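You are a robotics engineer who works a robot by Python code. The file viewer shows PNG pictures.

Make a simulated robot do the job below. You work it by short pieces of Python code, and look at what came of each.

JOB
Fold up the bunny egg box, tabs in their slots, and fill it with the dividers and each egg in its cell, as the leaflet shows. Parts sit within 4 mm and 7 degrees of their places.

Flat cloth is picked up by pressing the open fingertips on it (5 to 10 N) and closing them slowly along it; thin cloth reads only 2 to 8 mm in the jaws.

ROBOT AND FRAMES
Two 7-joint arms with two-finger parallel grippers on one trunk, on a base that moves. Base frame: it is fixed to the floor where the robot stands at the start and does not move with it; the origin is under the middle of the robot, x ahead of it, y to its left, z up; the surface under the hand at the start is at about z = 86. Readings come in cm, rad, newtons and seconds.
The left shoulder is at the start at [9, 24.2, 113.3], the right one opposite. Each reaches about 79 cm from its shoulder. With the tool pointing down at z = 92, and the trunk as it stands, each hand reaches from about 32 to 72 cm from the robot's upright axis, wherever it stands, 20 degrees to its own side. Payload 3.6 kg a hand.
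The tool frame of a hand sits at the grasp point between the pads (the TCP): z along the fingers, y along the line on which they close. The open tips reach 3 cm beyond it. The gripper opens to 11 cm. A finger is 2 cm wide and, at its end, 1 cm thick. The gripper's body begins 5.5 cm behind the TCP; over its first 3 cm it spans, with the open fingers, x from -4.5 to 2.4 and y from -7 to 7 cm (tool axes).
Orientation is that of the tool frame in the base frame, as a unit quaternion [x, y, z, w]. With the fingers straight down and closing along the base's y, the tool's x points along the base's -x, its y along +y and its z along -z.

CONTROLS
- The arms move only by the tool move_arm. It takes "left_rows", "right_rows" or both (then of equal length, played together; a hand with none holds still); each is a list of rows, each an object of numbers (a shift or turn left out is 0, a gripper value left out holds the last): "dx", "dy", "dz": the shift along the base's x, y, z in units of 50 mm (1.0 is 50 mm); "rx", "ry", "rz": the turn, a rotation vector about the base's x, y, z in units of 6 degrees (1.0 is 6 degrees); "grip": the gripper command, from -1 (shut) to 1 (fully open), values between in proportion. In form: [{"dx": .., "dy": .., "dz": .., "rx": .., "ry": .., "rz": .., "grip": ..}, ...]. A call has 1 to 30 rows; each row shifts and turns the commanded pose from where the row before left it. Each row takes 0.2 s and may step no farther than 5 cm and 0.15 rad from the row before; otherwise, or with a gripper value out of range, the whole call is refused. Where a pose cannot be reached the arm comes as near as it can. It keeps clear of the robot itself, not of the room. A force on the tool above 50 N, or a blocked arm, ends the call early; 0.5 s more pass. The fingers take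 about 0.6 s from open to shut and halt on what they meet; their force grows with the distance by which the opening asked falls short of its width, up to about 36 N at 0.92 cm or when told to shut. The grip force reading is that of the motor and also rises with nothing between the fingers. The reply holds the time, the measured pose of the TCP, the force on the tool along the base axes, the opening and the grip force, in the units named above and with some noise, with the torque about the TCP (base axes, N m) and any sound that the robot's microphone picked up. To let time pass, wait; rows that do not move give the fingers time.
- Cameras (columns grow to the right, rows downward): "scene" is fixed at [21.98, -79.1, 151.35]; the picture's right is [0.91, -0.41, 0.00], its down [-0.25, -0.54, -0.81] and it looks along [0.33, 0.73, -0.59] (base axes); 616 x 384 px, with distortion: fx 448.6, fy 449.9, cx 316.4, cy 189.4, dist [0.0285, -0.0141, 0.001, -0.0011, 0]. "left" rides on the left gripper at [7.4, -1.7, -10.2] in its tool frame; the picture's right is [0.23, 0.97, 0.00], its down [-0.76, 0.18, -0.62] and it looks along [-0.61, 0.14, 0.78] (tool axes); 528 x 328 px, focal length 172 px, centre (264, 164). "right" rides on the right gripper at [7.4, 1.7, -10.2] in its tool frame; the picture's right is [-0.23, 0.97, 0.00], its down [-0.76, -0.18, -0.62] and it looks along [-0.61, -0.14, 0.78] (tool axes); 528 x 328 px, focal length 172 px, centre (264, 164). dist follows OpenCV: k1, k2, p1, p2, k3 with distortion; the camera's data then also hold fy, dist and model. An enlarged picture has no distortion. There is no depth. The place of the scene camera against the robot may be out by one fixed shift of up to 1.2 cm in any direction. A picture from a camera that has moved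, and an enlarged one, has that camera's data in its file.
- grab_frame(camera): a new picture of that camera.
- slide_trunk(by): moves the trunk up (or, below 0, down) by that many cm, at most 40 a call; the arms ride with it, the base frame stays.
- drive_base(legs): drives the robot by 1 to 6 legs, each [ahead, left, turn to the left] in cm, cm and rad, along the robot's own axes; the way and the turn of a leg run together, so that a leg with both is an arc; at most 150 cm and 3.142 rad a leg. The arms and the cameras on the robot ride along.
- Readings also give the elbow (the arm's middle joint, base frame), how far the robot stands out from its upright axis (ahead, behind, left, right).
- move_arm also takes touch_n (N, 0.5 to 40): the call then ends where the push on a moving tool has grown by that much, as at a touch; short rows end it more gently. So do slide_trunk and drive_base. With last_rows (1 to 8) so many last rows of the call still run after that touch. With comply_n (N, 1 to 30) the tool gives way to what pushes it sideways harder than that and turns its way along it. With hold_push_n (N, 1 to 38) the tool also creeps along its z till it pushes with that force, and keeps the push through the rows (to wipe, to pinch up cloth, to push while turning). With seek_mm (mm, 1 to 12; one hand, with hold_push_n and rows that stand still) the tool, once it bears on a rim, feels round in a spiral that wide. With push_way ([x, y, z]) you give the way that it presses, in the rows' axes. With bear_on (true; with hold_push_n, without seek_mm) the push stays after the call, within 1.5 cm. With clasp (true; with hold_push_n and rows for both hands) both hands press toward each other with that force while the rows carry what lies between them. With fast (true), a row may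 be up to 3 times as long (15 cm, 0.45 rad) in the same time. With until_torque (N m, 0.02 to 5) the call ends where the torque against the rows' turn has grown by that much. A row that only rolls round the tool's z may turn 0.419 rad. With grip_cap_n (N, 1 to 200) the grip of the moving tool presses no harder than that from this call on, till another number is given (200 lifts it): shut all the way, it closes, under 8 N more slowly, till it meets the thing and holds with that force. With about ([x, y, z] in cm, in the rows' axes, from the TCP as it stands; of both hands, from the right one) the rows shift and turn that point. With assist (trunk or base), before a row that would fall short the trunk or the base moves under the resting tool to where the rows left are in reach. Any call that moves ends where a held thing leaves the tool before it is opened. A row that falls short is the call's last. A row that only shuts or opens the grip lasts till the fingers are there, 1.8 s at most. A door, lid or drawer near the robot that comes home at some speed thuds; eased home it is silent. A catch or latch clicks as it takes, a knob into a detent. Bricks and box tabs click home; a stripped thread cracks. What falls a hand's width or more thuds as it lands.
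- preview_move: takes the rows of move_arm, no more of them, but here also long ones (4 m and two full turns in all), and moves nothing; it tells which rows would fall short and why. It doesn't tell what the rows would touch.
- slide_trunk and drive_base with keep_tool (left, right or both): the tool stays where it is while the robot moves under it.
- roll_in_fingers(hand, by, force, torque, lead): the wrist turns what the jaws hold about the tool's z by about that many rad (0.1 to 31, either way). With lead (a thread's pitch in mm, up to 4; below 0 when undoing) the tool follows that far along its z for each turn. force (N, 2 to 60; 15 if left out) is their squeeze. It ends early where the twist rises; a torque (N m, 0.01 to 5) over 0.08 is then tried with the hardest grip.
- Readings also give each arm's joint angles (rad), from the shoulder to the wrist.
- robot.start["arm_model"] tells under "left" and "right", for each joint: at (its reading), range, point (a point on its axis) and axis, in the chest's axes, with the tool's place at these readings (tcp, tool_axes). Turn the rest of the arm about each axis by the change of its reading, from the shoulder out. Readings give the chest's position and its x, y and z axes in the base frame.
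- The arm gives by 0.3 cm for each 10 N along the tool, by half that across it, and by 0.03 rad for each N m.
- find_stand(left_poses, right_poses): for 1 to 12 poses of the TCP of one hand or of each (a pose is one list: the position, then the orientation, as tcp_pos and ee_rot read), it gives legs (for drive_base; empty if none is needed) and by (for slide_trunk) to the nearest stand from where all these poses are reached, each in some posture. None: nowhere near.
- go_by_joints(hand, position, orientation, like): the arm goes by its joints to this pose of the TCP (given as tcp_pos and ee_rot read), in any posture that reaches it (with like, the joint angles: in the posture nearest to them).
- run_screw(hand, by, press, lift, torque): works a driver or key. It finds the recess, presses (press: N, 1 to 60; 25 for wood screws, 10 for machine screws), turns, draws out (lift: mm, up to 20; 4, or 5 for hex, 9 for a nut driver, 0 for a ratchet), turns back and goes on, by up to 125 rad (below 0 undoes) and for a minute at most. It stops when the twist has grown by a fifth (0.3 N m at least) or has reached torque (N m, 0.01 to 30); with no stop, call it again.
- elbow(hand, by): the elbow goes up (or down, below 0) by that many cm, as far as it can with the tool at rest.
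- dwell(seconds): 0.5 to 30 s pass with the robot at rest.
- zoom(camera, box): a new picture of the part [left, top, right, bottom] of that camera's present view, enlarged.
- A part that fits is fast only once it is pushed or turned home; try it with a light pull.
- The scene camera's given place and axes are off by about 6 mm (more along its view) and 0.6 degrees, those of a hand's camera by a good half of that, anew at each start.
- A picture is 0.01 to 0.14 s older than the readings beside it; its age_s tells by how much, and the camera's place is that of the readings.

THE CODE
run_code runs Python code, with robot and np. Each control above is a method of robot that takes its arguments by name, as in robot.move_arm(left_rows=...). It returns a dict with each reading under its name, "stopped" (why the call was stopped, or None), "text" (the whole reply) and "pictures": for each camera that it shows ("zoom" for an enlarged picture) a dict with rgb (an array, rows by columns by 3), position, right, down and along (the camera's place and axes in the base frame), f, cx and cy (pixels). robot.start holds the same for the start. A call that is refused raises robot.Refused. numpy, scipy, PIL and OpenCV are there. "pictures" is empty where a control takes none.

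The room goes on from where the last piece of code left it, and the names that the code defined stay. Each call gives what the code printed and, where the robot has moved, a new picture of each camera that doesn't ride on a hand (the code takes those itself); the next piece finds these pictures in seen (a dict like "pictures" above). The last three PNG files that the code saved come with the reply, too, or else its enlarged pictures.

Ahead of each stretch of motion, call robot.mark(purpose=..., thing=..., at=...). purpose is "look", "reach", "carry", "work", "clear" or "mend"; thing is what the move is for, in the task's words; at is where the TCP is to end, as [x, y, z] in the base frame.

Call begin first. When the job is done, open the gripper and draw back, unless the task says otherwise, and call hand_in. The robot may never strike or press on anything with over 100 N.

Request:
begin()

```text
The code runs in /workdir/runs/start0.
clock: 0.0
left_tcp_pos: [41.13, 24.38, 112.84]
left_ee_rot: [0.0, 1.0, 0.0, 0.0]
left_contact_force: [-0.8, 0.7, -0.3]
left_moment: [-0.01, 0.01, 0.02]
left_width: 11.0
left_finger_force: 0.1
left_joint angles: [2.349, 0.958, -1.639, 2.016, 2.857, -2.243, 1.904]
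left_elbow: [26.06, 48.01, 124.49]
right_tcp_pos: [39.53, -11.58, 114.4]
right_ee_rot: [0.0, 1.0, 0.0, 0.0]
right_contact_force: [-0.5, 0.5, 1.0]
right_moment: [0.0, -0.01, -0.01]
right_width: 11.0
right_finger_force: 0.0
right_joint angles: [2.423, 0.586, -1.651, 1.946, -1.628, 2.007, -2.45]
right_elbow: [30.92, -39.23, 129.78]
trunk travel left (down, up): [-25.0, 51.3]
robot x, y, heading: [0.05, -0.07, -0.001]
stands out: [46.6, 27.4, 54.5, 45.2]
chest position: [7.18, 0.02, 113.67]
chest axes: [[0.9805, 0.0, -0.1967], [0.0, 1.0, -0.0001], [0.1967, 0.0001, 0.9805]]
at 0 s; pictures: scene
```

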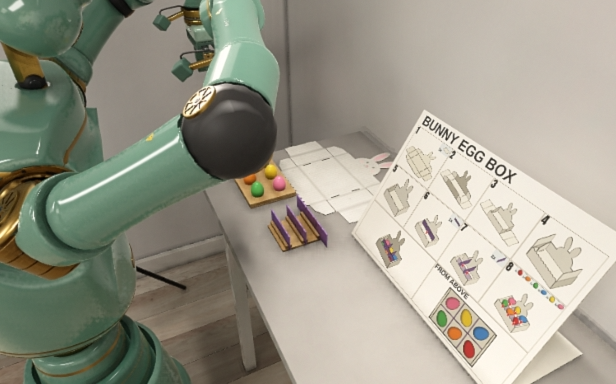

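```python
from PIL import Image
import os
print(robot.start.keys())
def save(p,name,scale=1):
    im=Image.fromarray(np.asarray(p['rgb']).astype(np.uint8))
    if scale!=1: im=im.resize((int(im.width*scale),int(im.height*scale)),Image.LANCZOS)
    im.save(name); return im
r=robot.zoom(camera='scene',box=[350,100,616,384])
print(r['text']); z=r['pictures']['zoom']; print(z['rgb'].shape, {k:v for k,v in z.items() if k!='rgb'})
save(z,'leaf.png')
L=robot.grab_frame(camera='left')['pictures']['left']; save(L,'l.png',2)
R=robot.grab_frame(camera='right')['pictures']['right']; save(R,'r.png',2)
print({k:v for k,v in L.items() if k!='rgb'})
print({k:v for k,v in R.items() if k!='rgb'})
print({k:v for k,v in robot.start['pictures']['scene'].items() if k!='rgb'})
print(robot.start['arm_model'])
```

```text
dict_keys(['stopped', 'text', 'clock', 'left_tcp_pos', 'left_ee_rot', 'left_contact_force', 'left_moment', 'left_width', 'left_finger_force', 'left_joint angles', 'left_elbow', 'right_tcp_pos', 'right_ee_rot', 'right_contact_force', 'right_moment', 'right_width', 'right_finger_force', 'right_joint angles', 'right_elbow', 'trunk travel left (down, up)', 'robot x, y, heading', 'stands out', 'chest position', 'chest axes', 'pictures', 'arm_model'])
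1.37 times; it has an f, cx and cy of its own
(385, 616, 3) {'position': array([ 21.98, -79.1 , 151.35]), 'right': array([ 0.9101, -0.4144,  0.    ]), 'down': array([-0.2457, -0.5397, -0.8052]), 'along': array([ 0.3336,  0.7328, -0.593 ]), 'f': 612.7, 'cx': 186.1, 'cy': 121.6, 'age_s': 0.083}
{'position': array([ 33.73,  22.73, 122.99]), 'right': array([-0.2289,  0.9735, -0.0011]), 'down': array([0.7617, 0.1798, 0.6225]), 'along': array([ 0.6062,  0.1416, -0.7826]), 'f': 171.7, 'cx': 264.0, 'cy': 164.0, 'age_s': 0.053}
{'position': array([ 32.02,  -9.63, 124.66]), 'right': array([ 0.2277,  0.9738, -0.0016]), 'down': array([ 0.7615, -0.177 ,  0.6237]), 'along': array([ 0.607 , -0.1431, -0.7817]), 'f': 171.7, 'cx': 264.0, 'cy': 164.0, 'age_s': 0.051}
{'position': array([ 21.98, -79.1 , 151.35]), 'right': array([ 0.9101, -0.4144,  0.    ]), 'down': array([-0.2457, -0.5397, -0.8052]), 'along': array([ 0.3336,  0.7328, -0.593 ]), 'f': 448.6, 'cx': 316.4, 'cy': 189.4, 'fy': 449.9, 'dist': array([ 0.0285, -0.0141,  0.001 , -0.0011,  0.    ]), 'model': 'radial', 'age_s': 0.083}
{'left': {'at': [2.34991, 0.95749, -1.63921, 2.01533, 2.85745, -2.24275, 1.9045], 'range': [[-1.15192, 2.96706], [-0.40143, 2.56563], [-2.56563, 2.56563], [0.03491, 2.51327], [-2.86234, 2.86234], [-2.86234, 2.86234], [-3.00197, 3.00197]], 'point': [[1.93, 17.36, 0.02], [1.93, 24.16, 0.02], [5.76, 31.82, 3.81], [16.53, 48.0, 14.18], [22.0, 41.42, 18.66], [29.67, 24.38, 24.54], [30.75, 24.38, 19.15]], 'axis': [[0.0, -1.0, -0.0001], [-0.703, -0.0001, 0.7111], [-0.4093, -0.8178, -0.4047], [0.6617, 0.0394, -0.7488], [-0.3912, 0.87, -0.3], [-0.9009, 0.2831, 0.3288], [-0.1972, 0.0004, 0.9804]], 'slides': [False, False, False, False, False, False, False], 'tcp': [33.41, 24.37, 5.91], 'tool_axes': [[-0.9804, -0.0008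, -0.1972], [-0.0007, 1.0, -0.0005], [0.1972, -0.0004, -0.9804]]}, 'right': {'at': [2.42182, 0.58695, -1.65161, 1.94604, -1.62752, 2.00783, -2.45009], 'range': [[-1.15192, 2.96706], [-0.40143, 2.56563], [-2.56563, 2.56563], [0.03491, 2.51327], [-2.86234, 2.86234], [-2.86234, 2.86234], [-3.00197, 3.00197]], 'point': [[1.93, -17.38, 0.02], [1.93, -24.18, 0.02], [7.07, -29.36, 5.88], [20.28, -39.04, 20.62], [24.01, -30.67, 23.69], [27.81, -11.57, 25.8], [28.89, -11.57, 20.4]], 'axis': [[0.0, -1.0, -0.0001], [0.7524, 0.0001, -0.6588], [0.5485, -0.5539, 0.6264], [-0.7204, 0.0672, 0.6903], [0.1939, 0.9751, 0.1074], [-0.4433, 0.667, -0.5988], [0.1964, 0.0001, -0.9805]], 'slides': [False, False, False, False, False, False, False], 'tcp': [31.54, -11.57, 7.17], 'tool_axes': [[-0.9805, -0.0001, -0.1964], [-0.0002, 1.0, 0.0001], [0.1964, 0.0001, -0.9805]]}}
at 0 s; pictures: leaf.png, l.png, r.png
```

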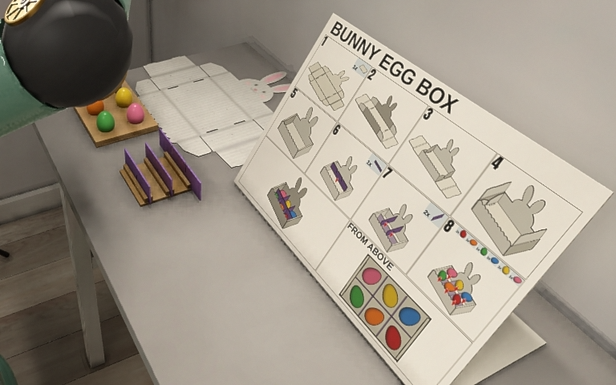

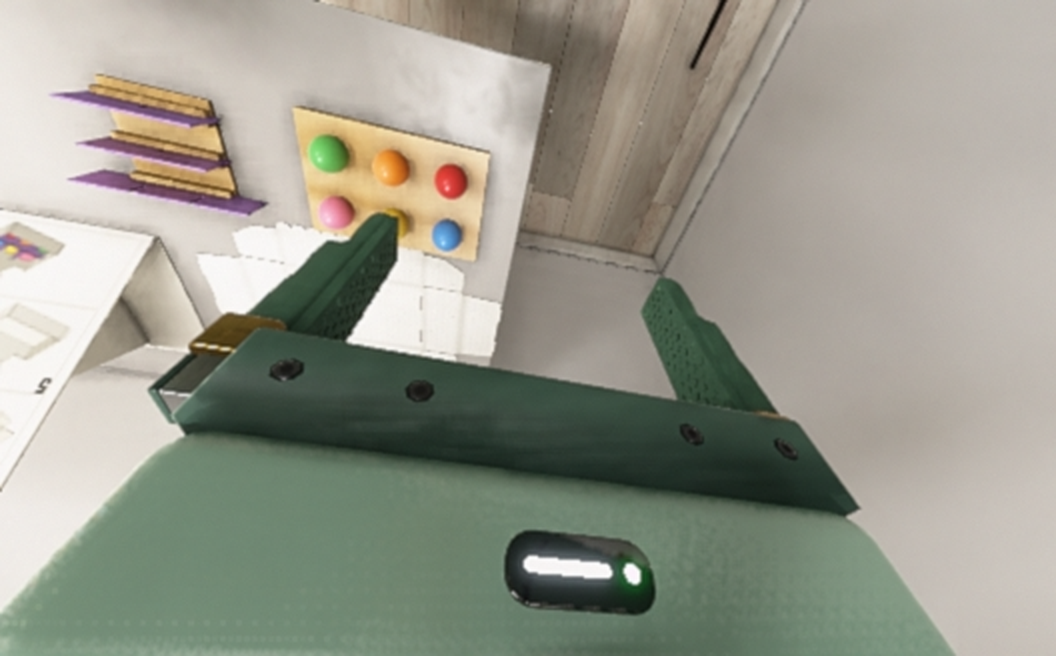

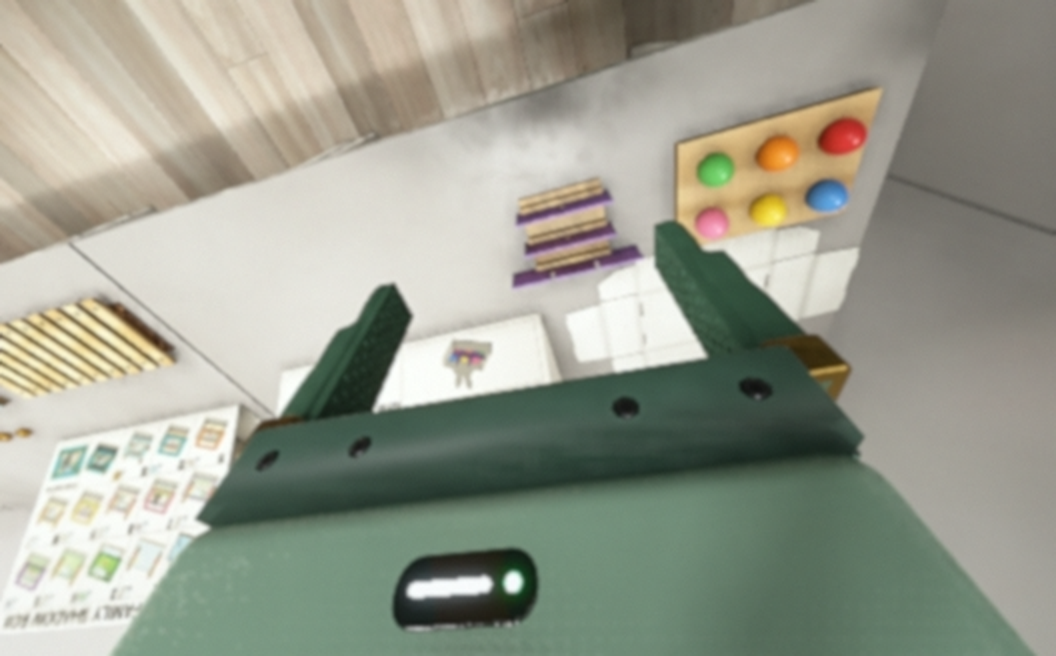

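```python
import cv2
def Z(cam,box,name=None,scale=1):
    r=robot.zoom(camera=cam,box=box); z=r['pictures']['zoom']
    if name: save(z,name,scale)
    return z
z=Z('scene',[390,130,490,200],'a.png',2)
z=Z('scene',[465,185,600,300],'b.png',2)
z=Z('scene',[365,175,475,275],'c.png',2)
```

```text
at 0 s; pictures: a.png, b.png, c.png
```

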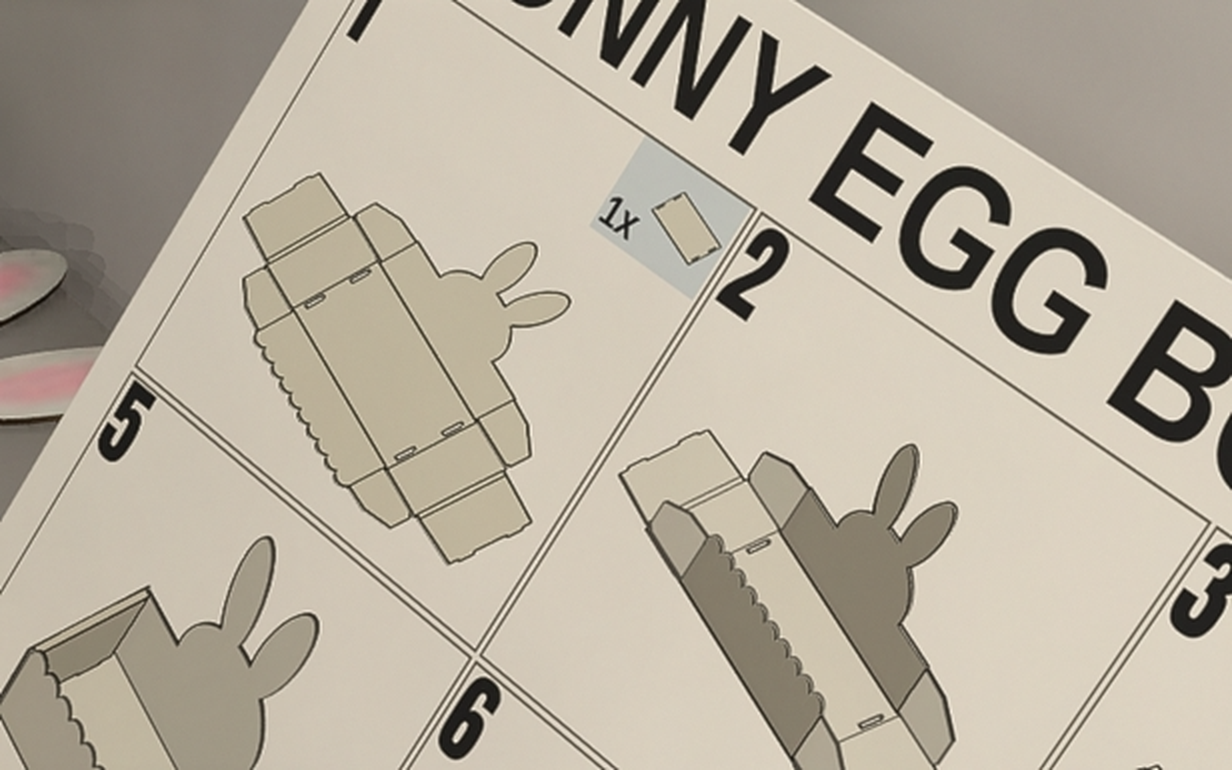

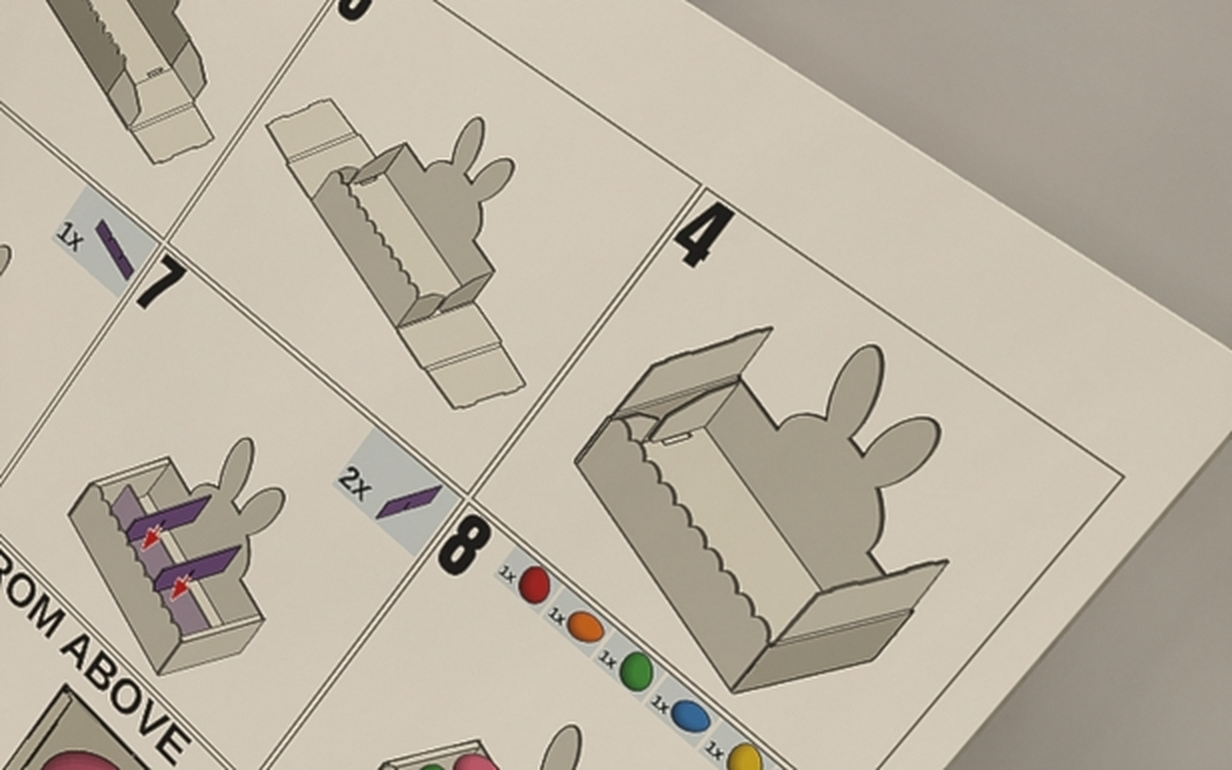

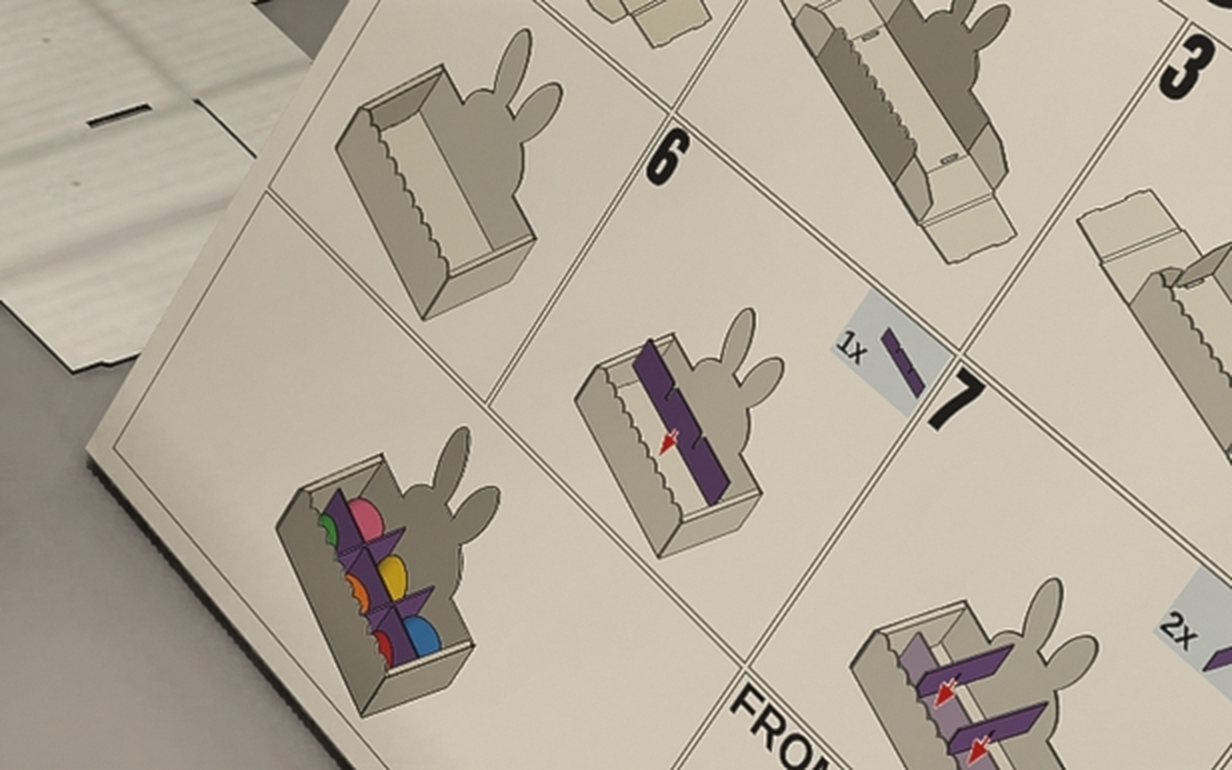

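```python
z=Z('scene',[420,255,570,375],'a.png',2)
z=Z('scene',[270,130,400,230],'b.png',2)
z=Z('scene',[230,160,340,260],'c.png',2)
```

```text
at 0 s; pictures: a.png, b.png, c.png
```

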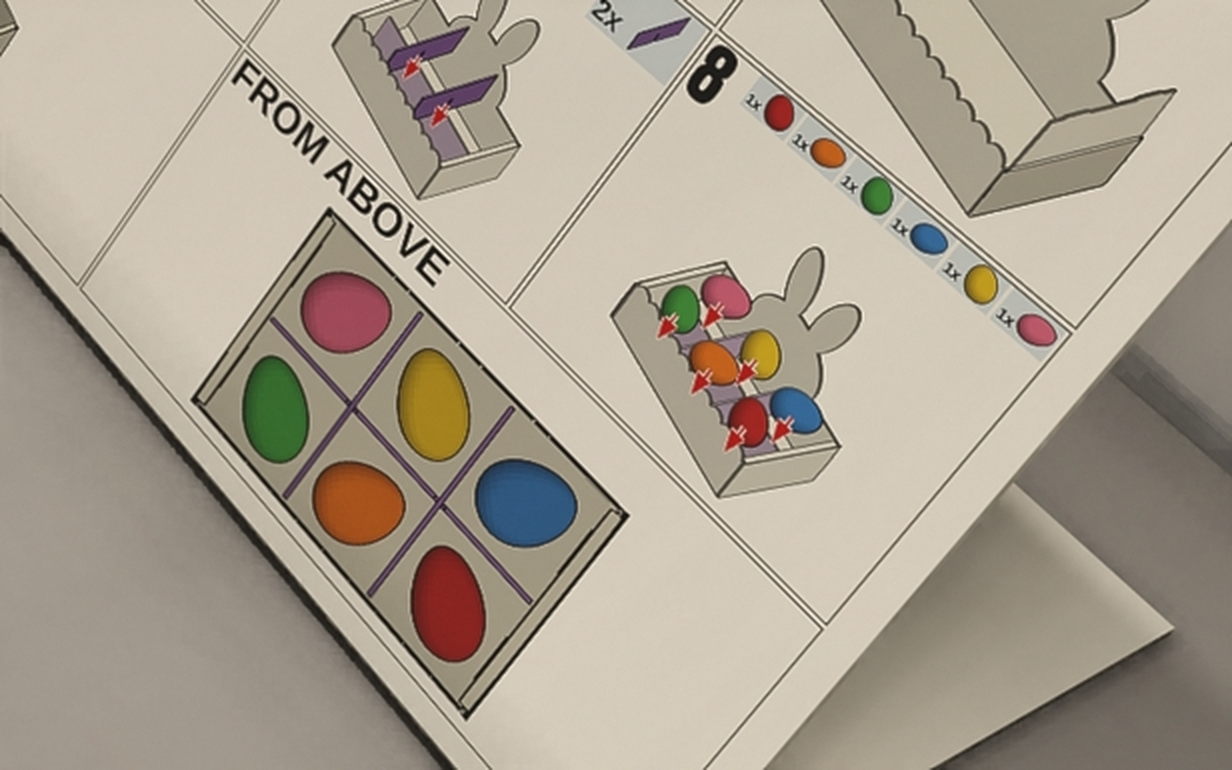

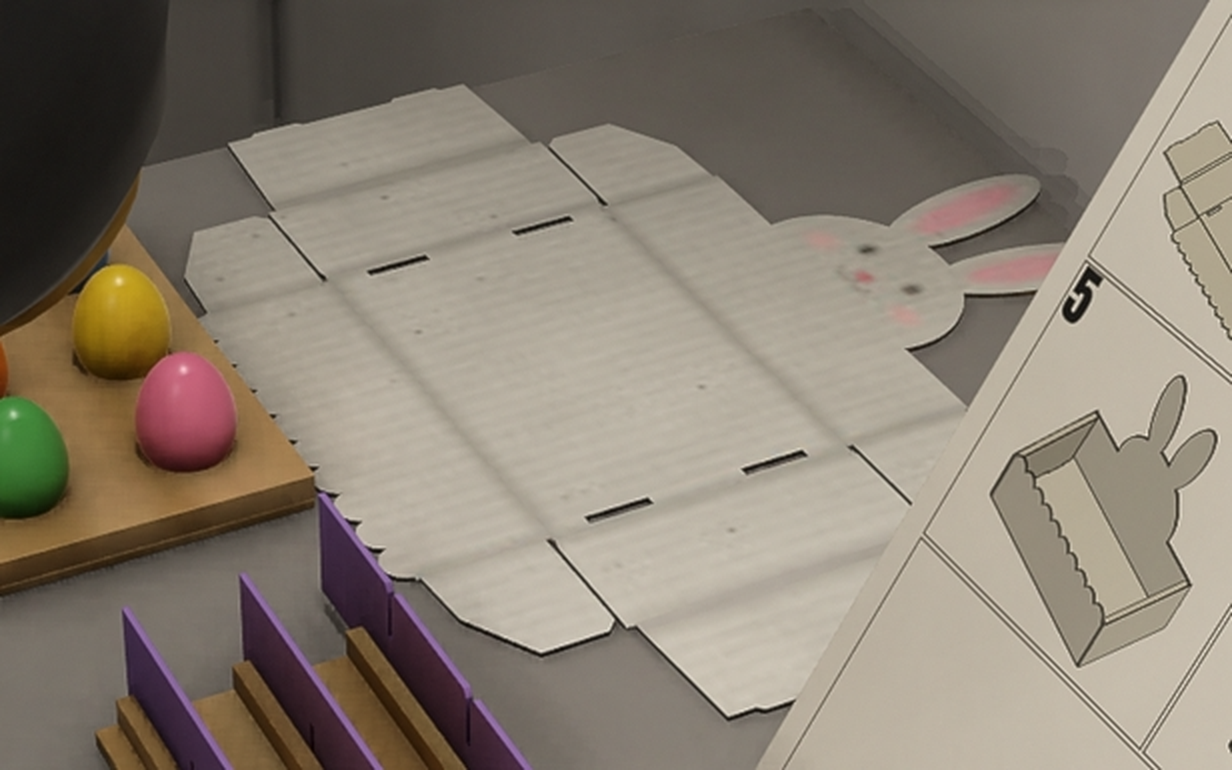

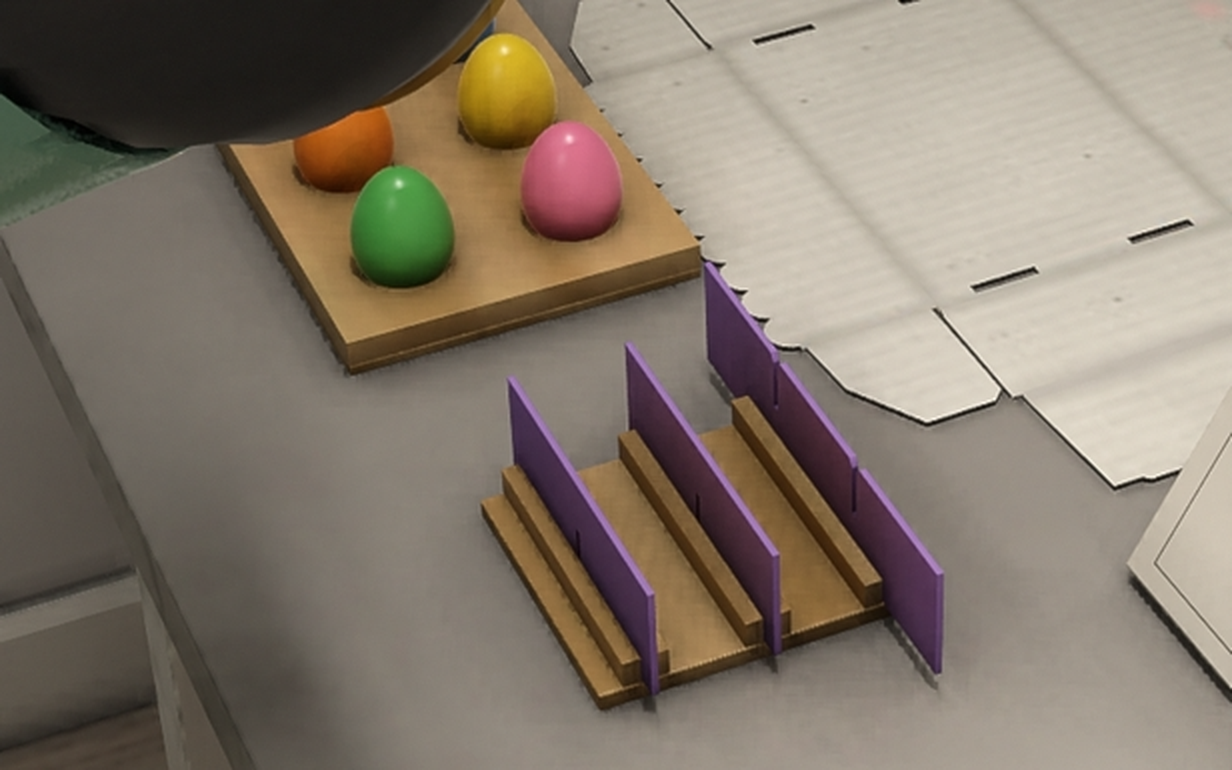

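```python
def cam(p): return p
def ray(p,u,v):
    d=p['along']+p['right']*(u-p['cx'])/p['f']+p['down']*(v-p['cy'])/p.get('fy',p['f'])
    return np.array(p['position'],float),d/np.linalg.norm(d)
def hit(p,u,v,z):
    o,d=ray(p,u,v); return o+d*(z-o[2])/d[2]
def proj(p,X):
    X=np.asarray(X,float); D=X-p['position']
    w=D@p['along']; x=(D@p['right'])/w; y=(D@p['down'])/w
    if 'dist' in p and p.get('dist') is not None:
        k1,k2,p1,p2,k3=p['dist']; r2=x*x+y*y; f=1+k1*r2+k2*r2*r2+k3*r2**3
        x,y=x*f+2*p1*x*y+p2*(r2+2*x*x), y*f+p1*(r2+2*y*y)+2*p2*x*y
    return np.stack([p['cx']+p['f']*x,p['cy']+p.get('fy',p['f'])*y],-1)
def tri(obs):
    A=np.zeros((3,3));b=np.zeros(3)
    for p,u,v in obs:
        o,d=ray(p,u,v); M=np.eye(3)-np.outer(d,d); A+=M; b+=M@o
    X=np.linalg.solve(A,b)
    return X,[float(np.linalg.norm(np.cross(X-ray(p,u,v)[0],ray(p,u,v)[1]))) for p,u,v in obs]
def topview(p,z,xr,yr,s=30,name=None,grid=True):
    # image: up = +x, left = +y
    xs=np.arange(xr[1],xr[0],-1/s); ys=np.arange(yr[1],yr[0],-1/s)
    Y,X=np.meshgrid(ys,xs); P=np.stack([X,Y,np.full_like(X,z)],-1)
    uv=proj(p,P).astype(np.float32)
    im=cv2.remap(np.ascontiguousarray(p['rgb']).astype(np.uint8),uv[...,0],uv[...,1],cv2.INTER_CUBIC)
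    if grid:
        for x in range(int(np.ceil(xr[0])),int(xr[1])+1):
            r=int(round((xr[1]-x)*s))
            if x%5==0:
                cv2.line(im,(0,r),(im.shape[1],r),(255,60,60),1) if grid==2 else None
                cv2.putText(im,str(x),(14,r+4),0,0.45,(255,0,0),1)
            cv2.line(im,(0,r),(12 if x%5==0 else 6,r),(255,0,0),1)
        for y in range(int(np.ceil(yr[0])),int(yr[1])+1):
            c=int(round((yr[1]-y)*s))
            if y%5==0:
                cv2.line(im,(c,0),(c,im.shape[0]),(255,60,60),1) if grid==2 else None
                cv2.putText(im,str(y),(c-8,26),0,0.45,(255,0,0),1)
            cv2.line(im,(c,0),(c,12 if y%5==0 else 6),(255,0,0),1)
    if name: Image.fromarray(im).save(name)
    return im
S1=Z('scene',[230,110,410,260])
topview(S1,86,(30,85),(-20,35),18,'a.png',2)
topview(L,86,(30,85),(-20,35),18,'b.png',2)
topview(R,86,(30,85),(-20,35),18,'c.png',2);
```

```text
at 0 s; pictures: a.png, b.png, c.png
```

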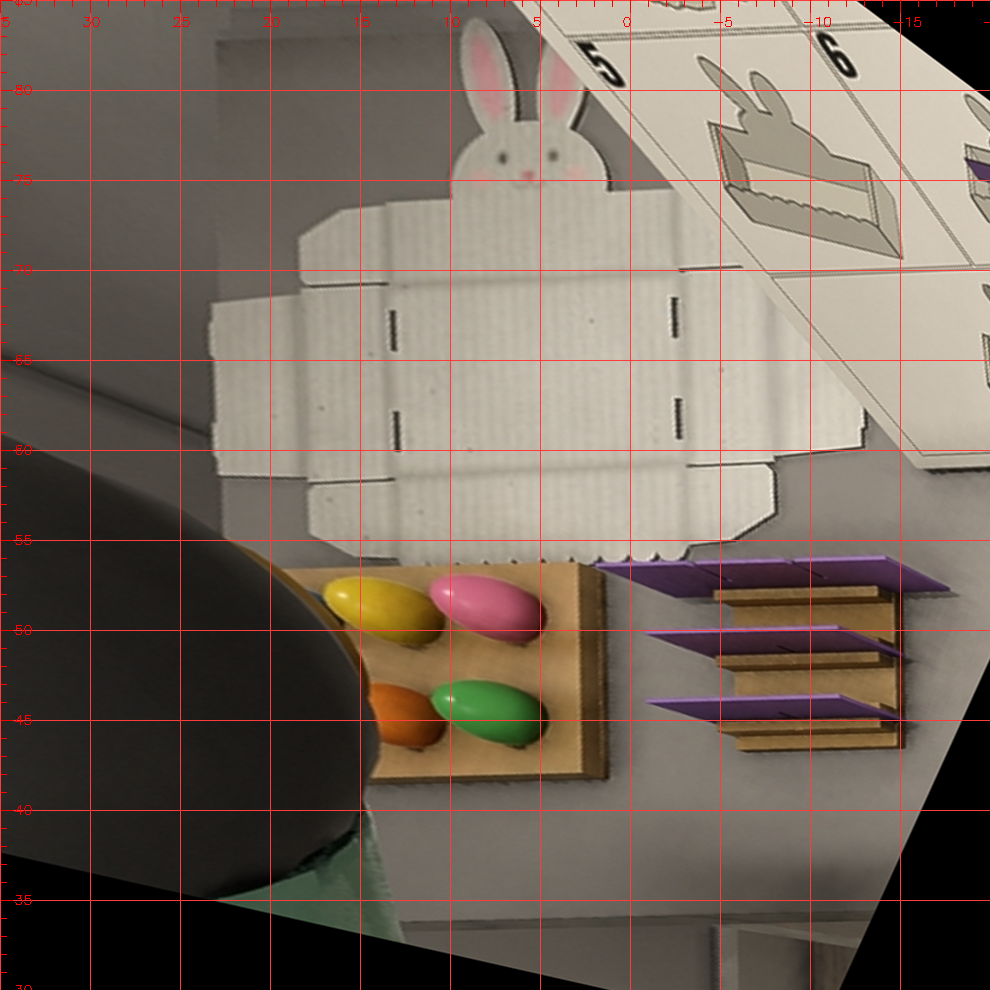

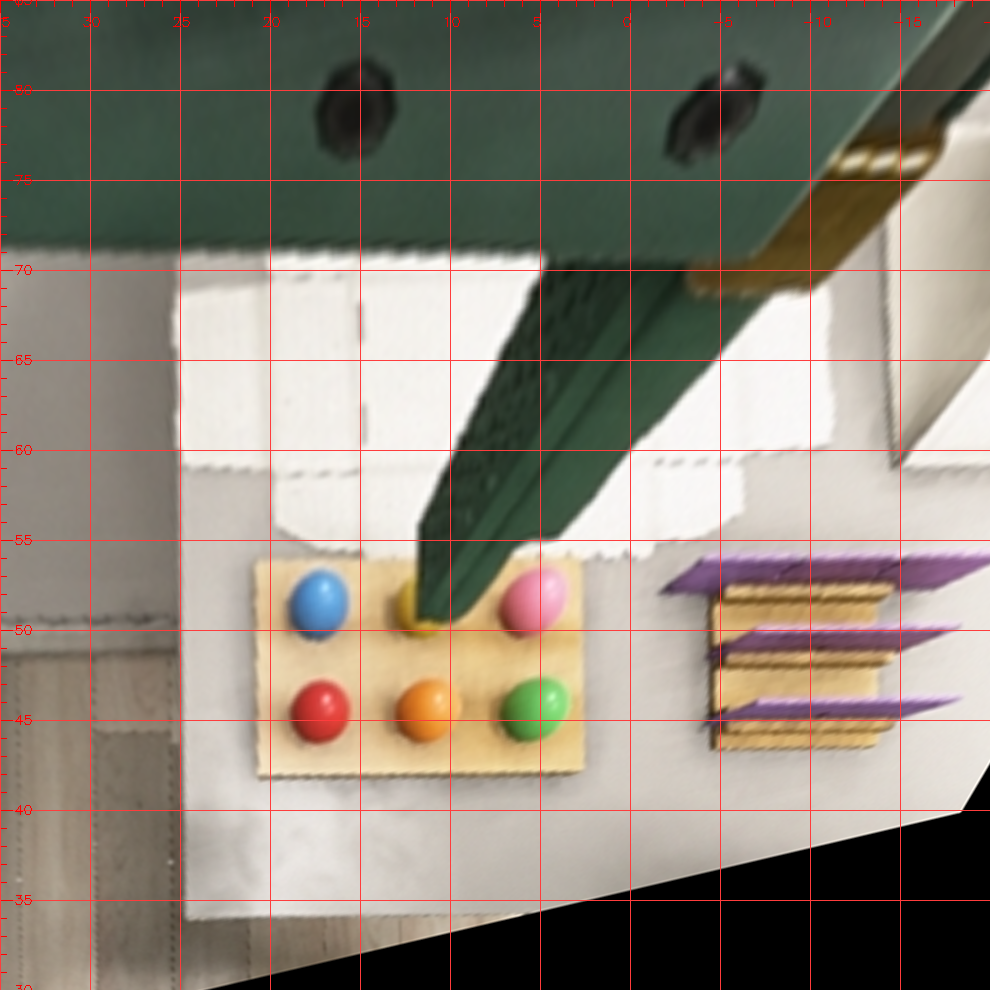

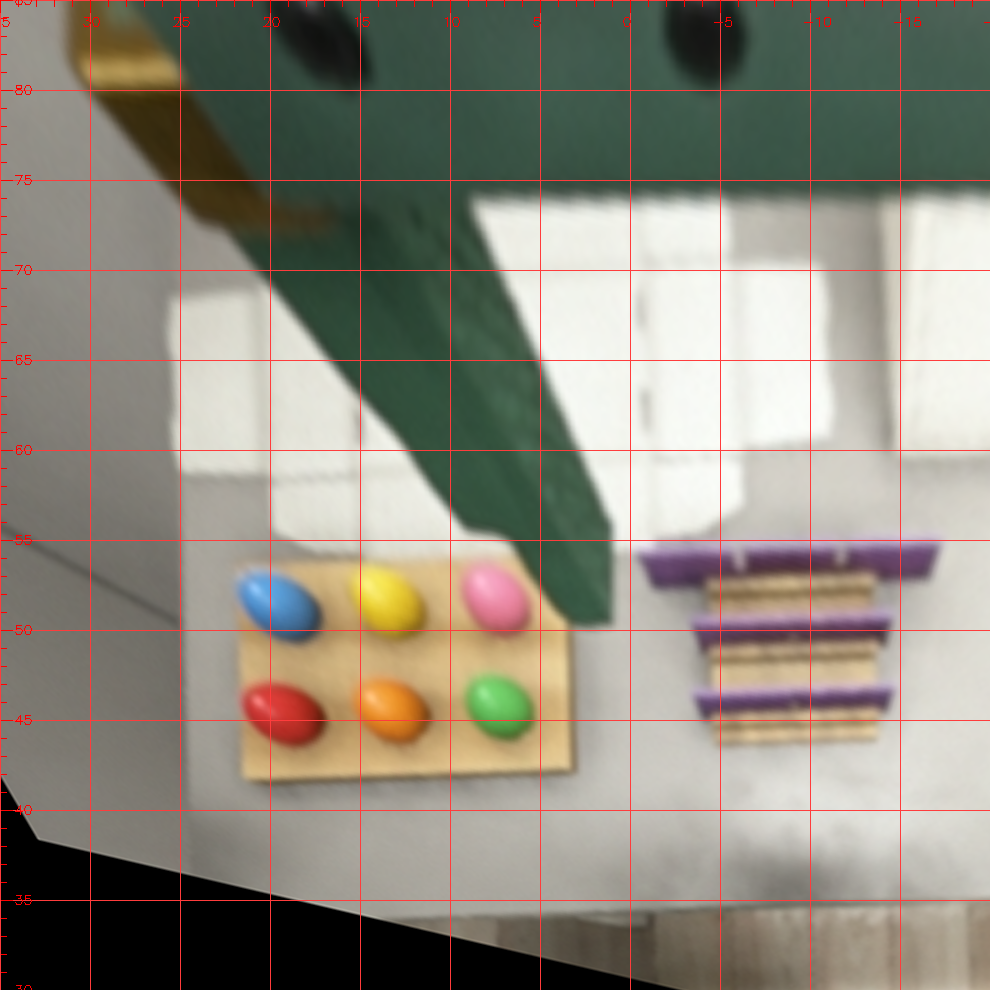

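```python
zp=Z('scene',[425,275,505,375])
print({k:v for k,v in zp.items() if k!='rgb'})
save(zp,'a.png',2)
z=Z('scene',[275,135,335,185],'b.png',2)
z=Z('scene',[305,180,375,228],'c.png',2)
```

```text
{'position': array([ 21.98, -79.1 , 151.35]), 'right': array([ 0.9101, -0.4144,  0.    ]), 'down': array([-0.2457, -0.5397, -0.8052]), 'along': array([ 0.3336,  0.7328, -0.593 ]), 'f': 1743.3, 'cx': -267.0, 'cy': -329.7, 'age_s': 0.083}
at 0 s; pictures: a.png, b.png, c.png
```

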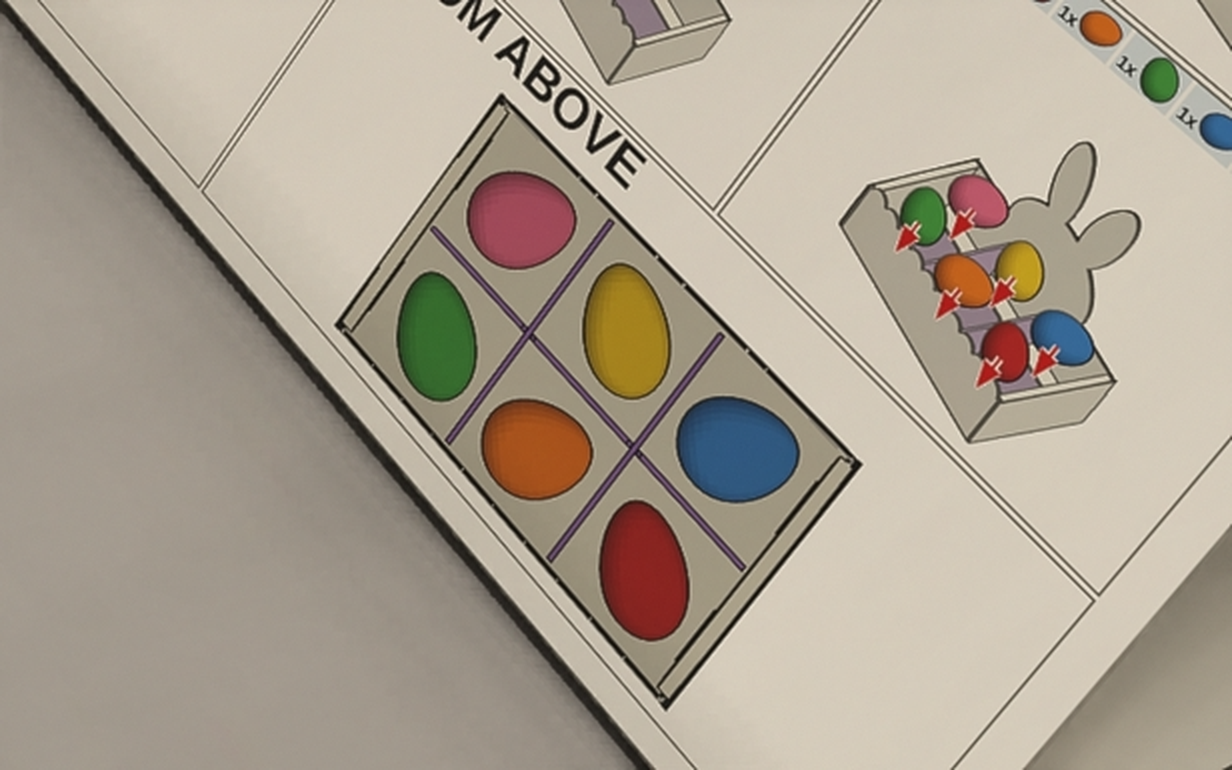

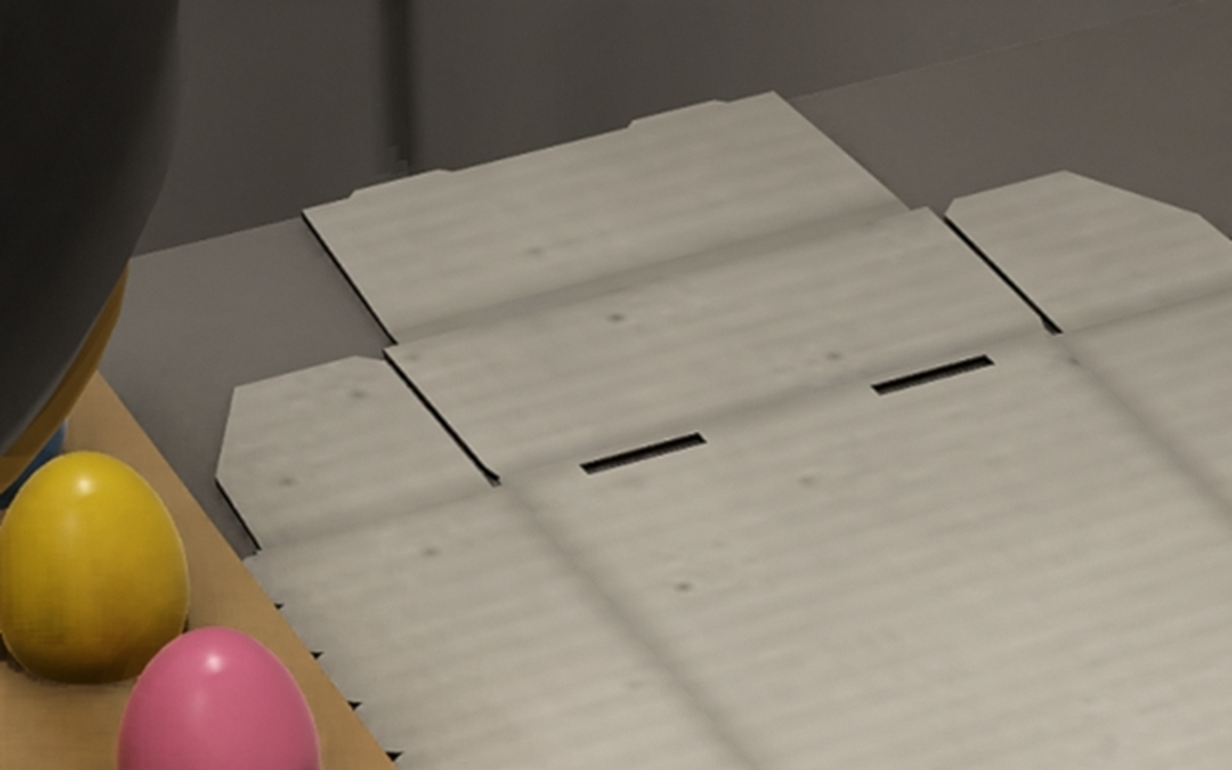

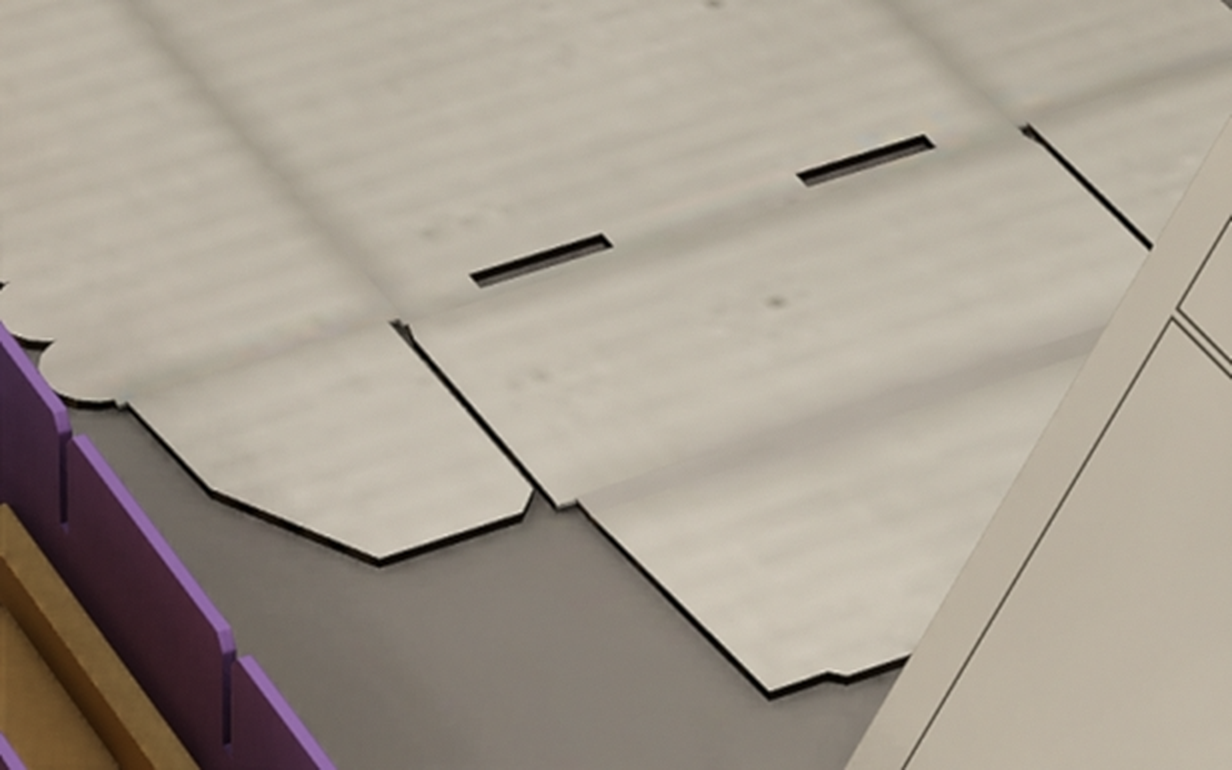

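```python
src=np.float32([[501,96],[860,464],[666,708],[337,325]])/2
W,H=1000,640
dst=np.float32([[50,50],[50+W,50],[50+W,50+H],[50,50+H]])
Hm=cv2.getPerspectiveTransform(src,dst)
Image.fromarray(cv2.warpPerspective(np.ascontiguousarray(zp['rgb']),Hm,(W+100,H+100),flags=cv2.INTER_CUBIC)).save('a.png')
z=Z('scene',[400,140,445,190],'b.png',2)
z=Z('scene',[520,225,590,295],'c.png',2)
```

```text
at 0 s; pictures: a.png, b.png, c.png
```

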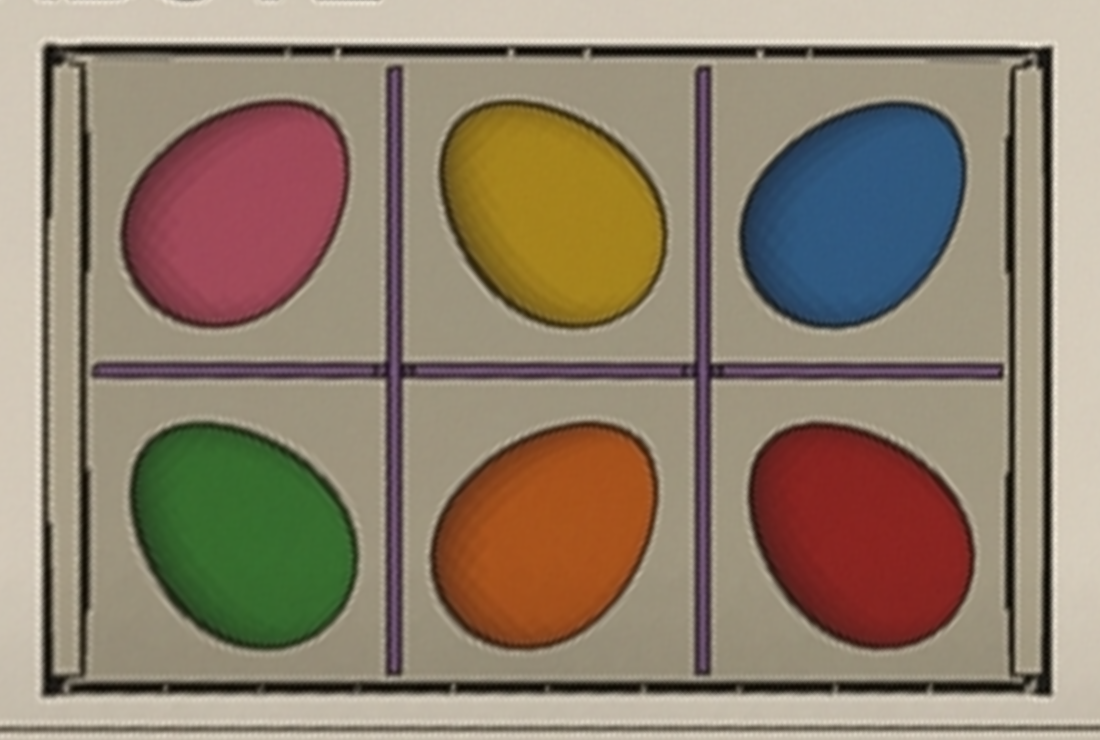

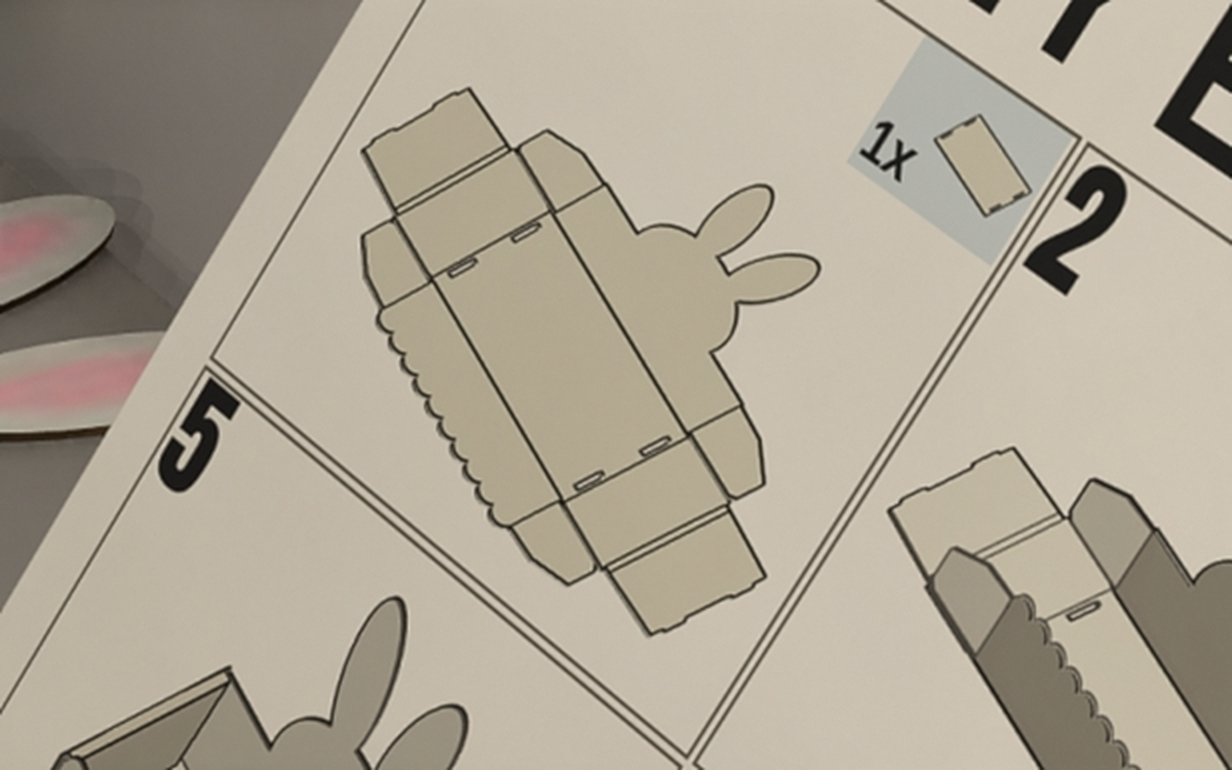

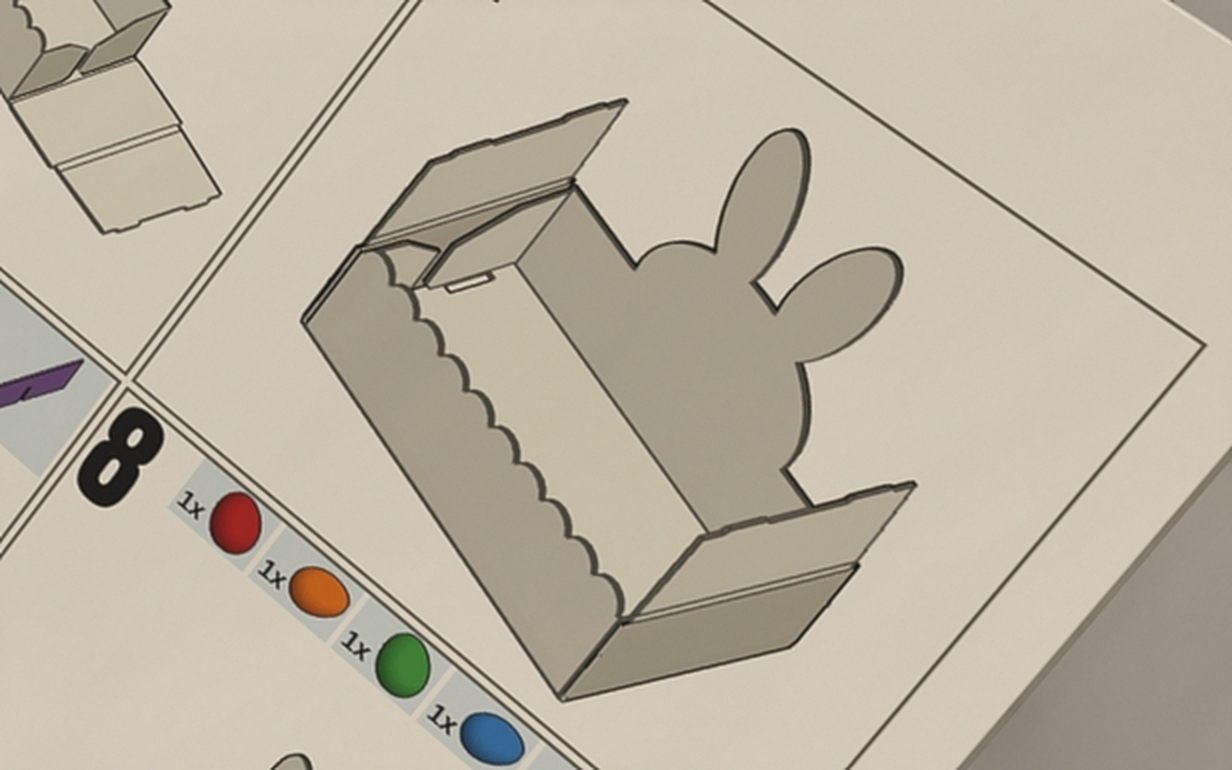

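```python
zl1=Z('left',[110,95,230,185],'a.png',2)
zl2=Z('left',[300,125,420,215],'b.png',2)
zs=Z('scene',[130,0,270,100],'c.png',2)
```

```text
at 0 s; pictures: a.png, b.png, c.png
```

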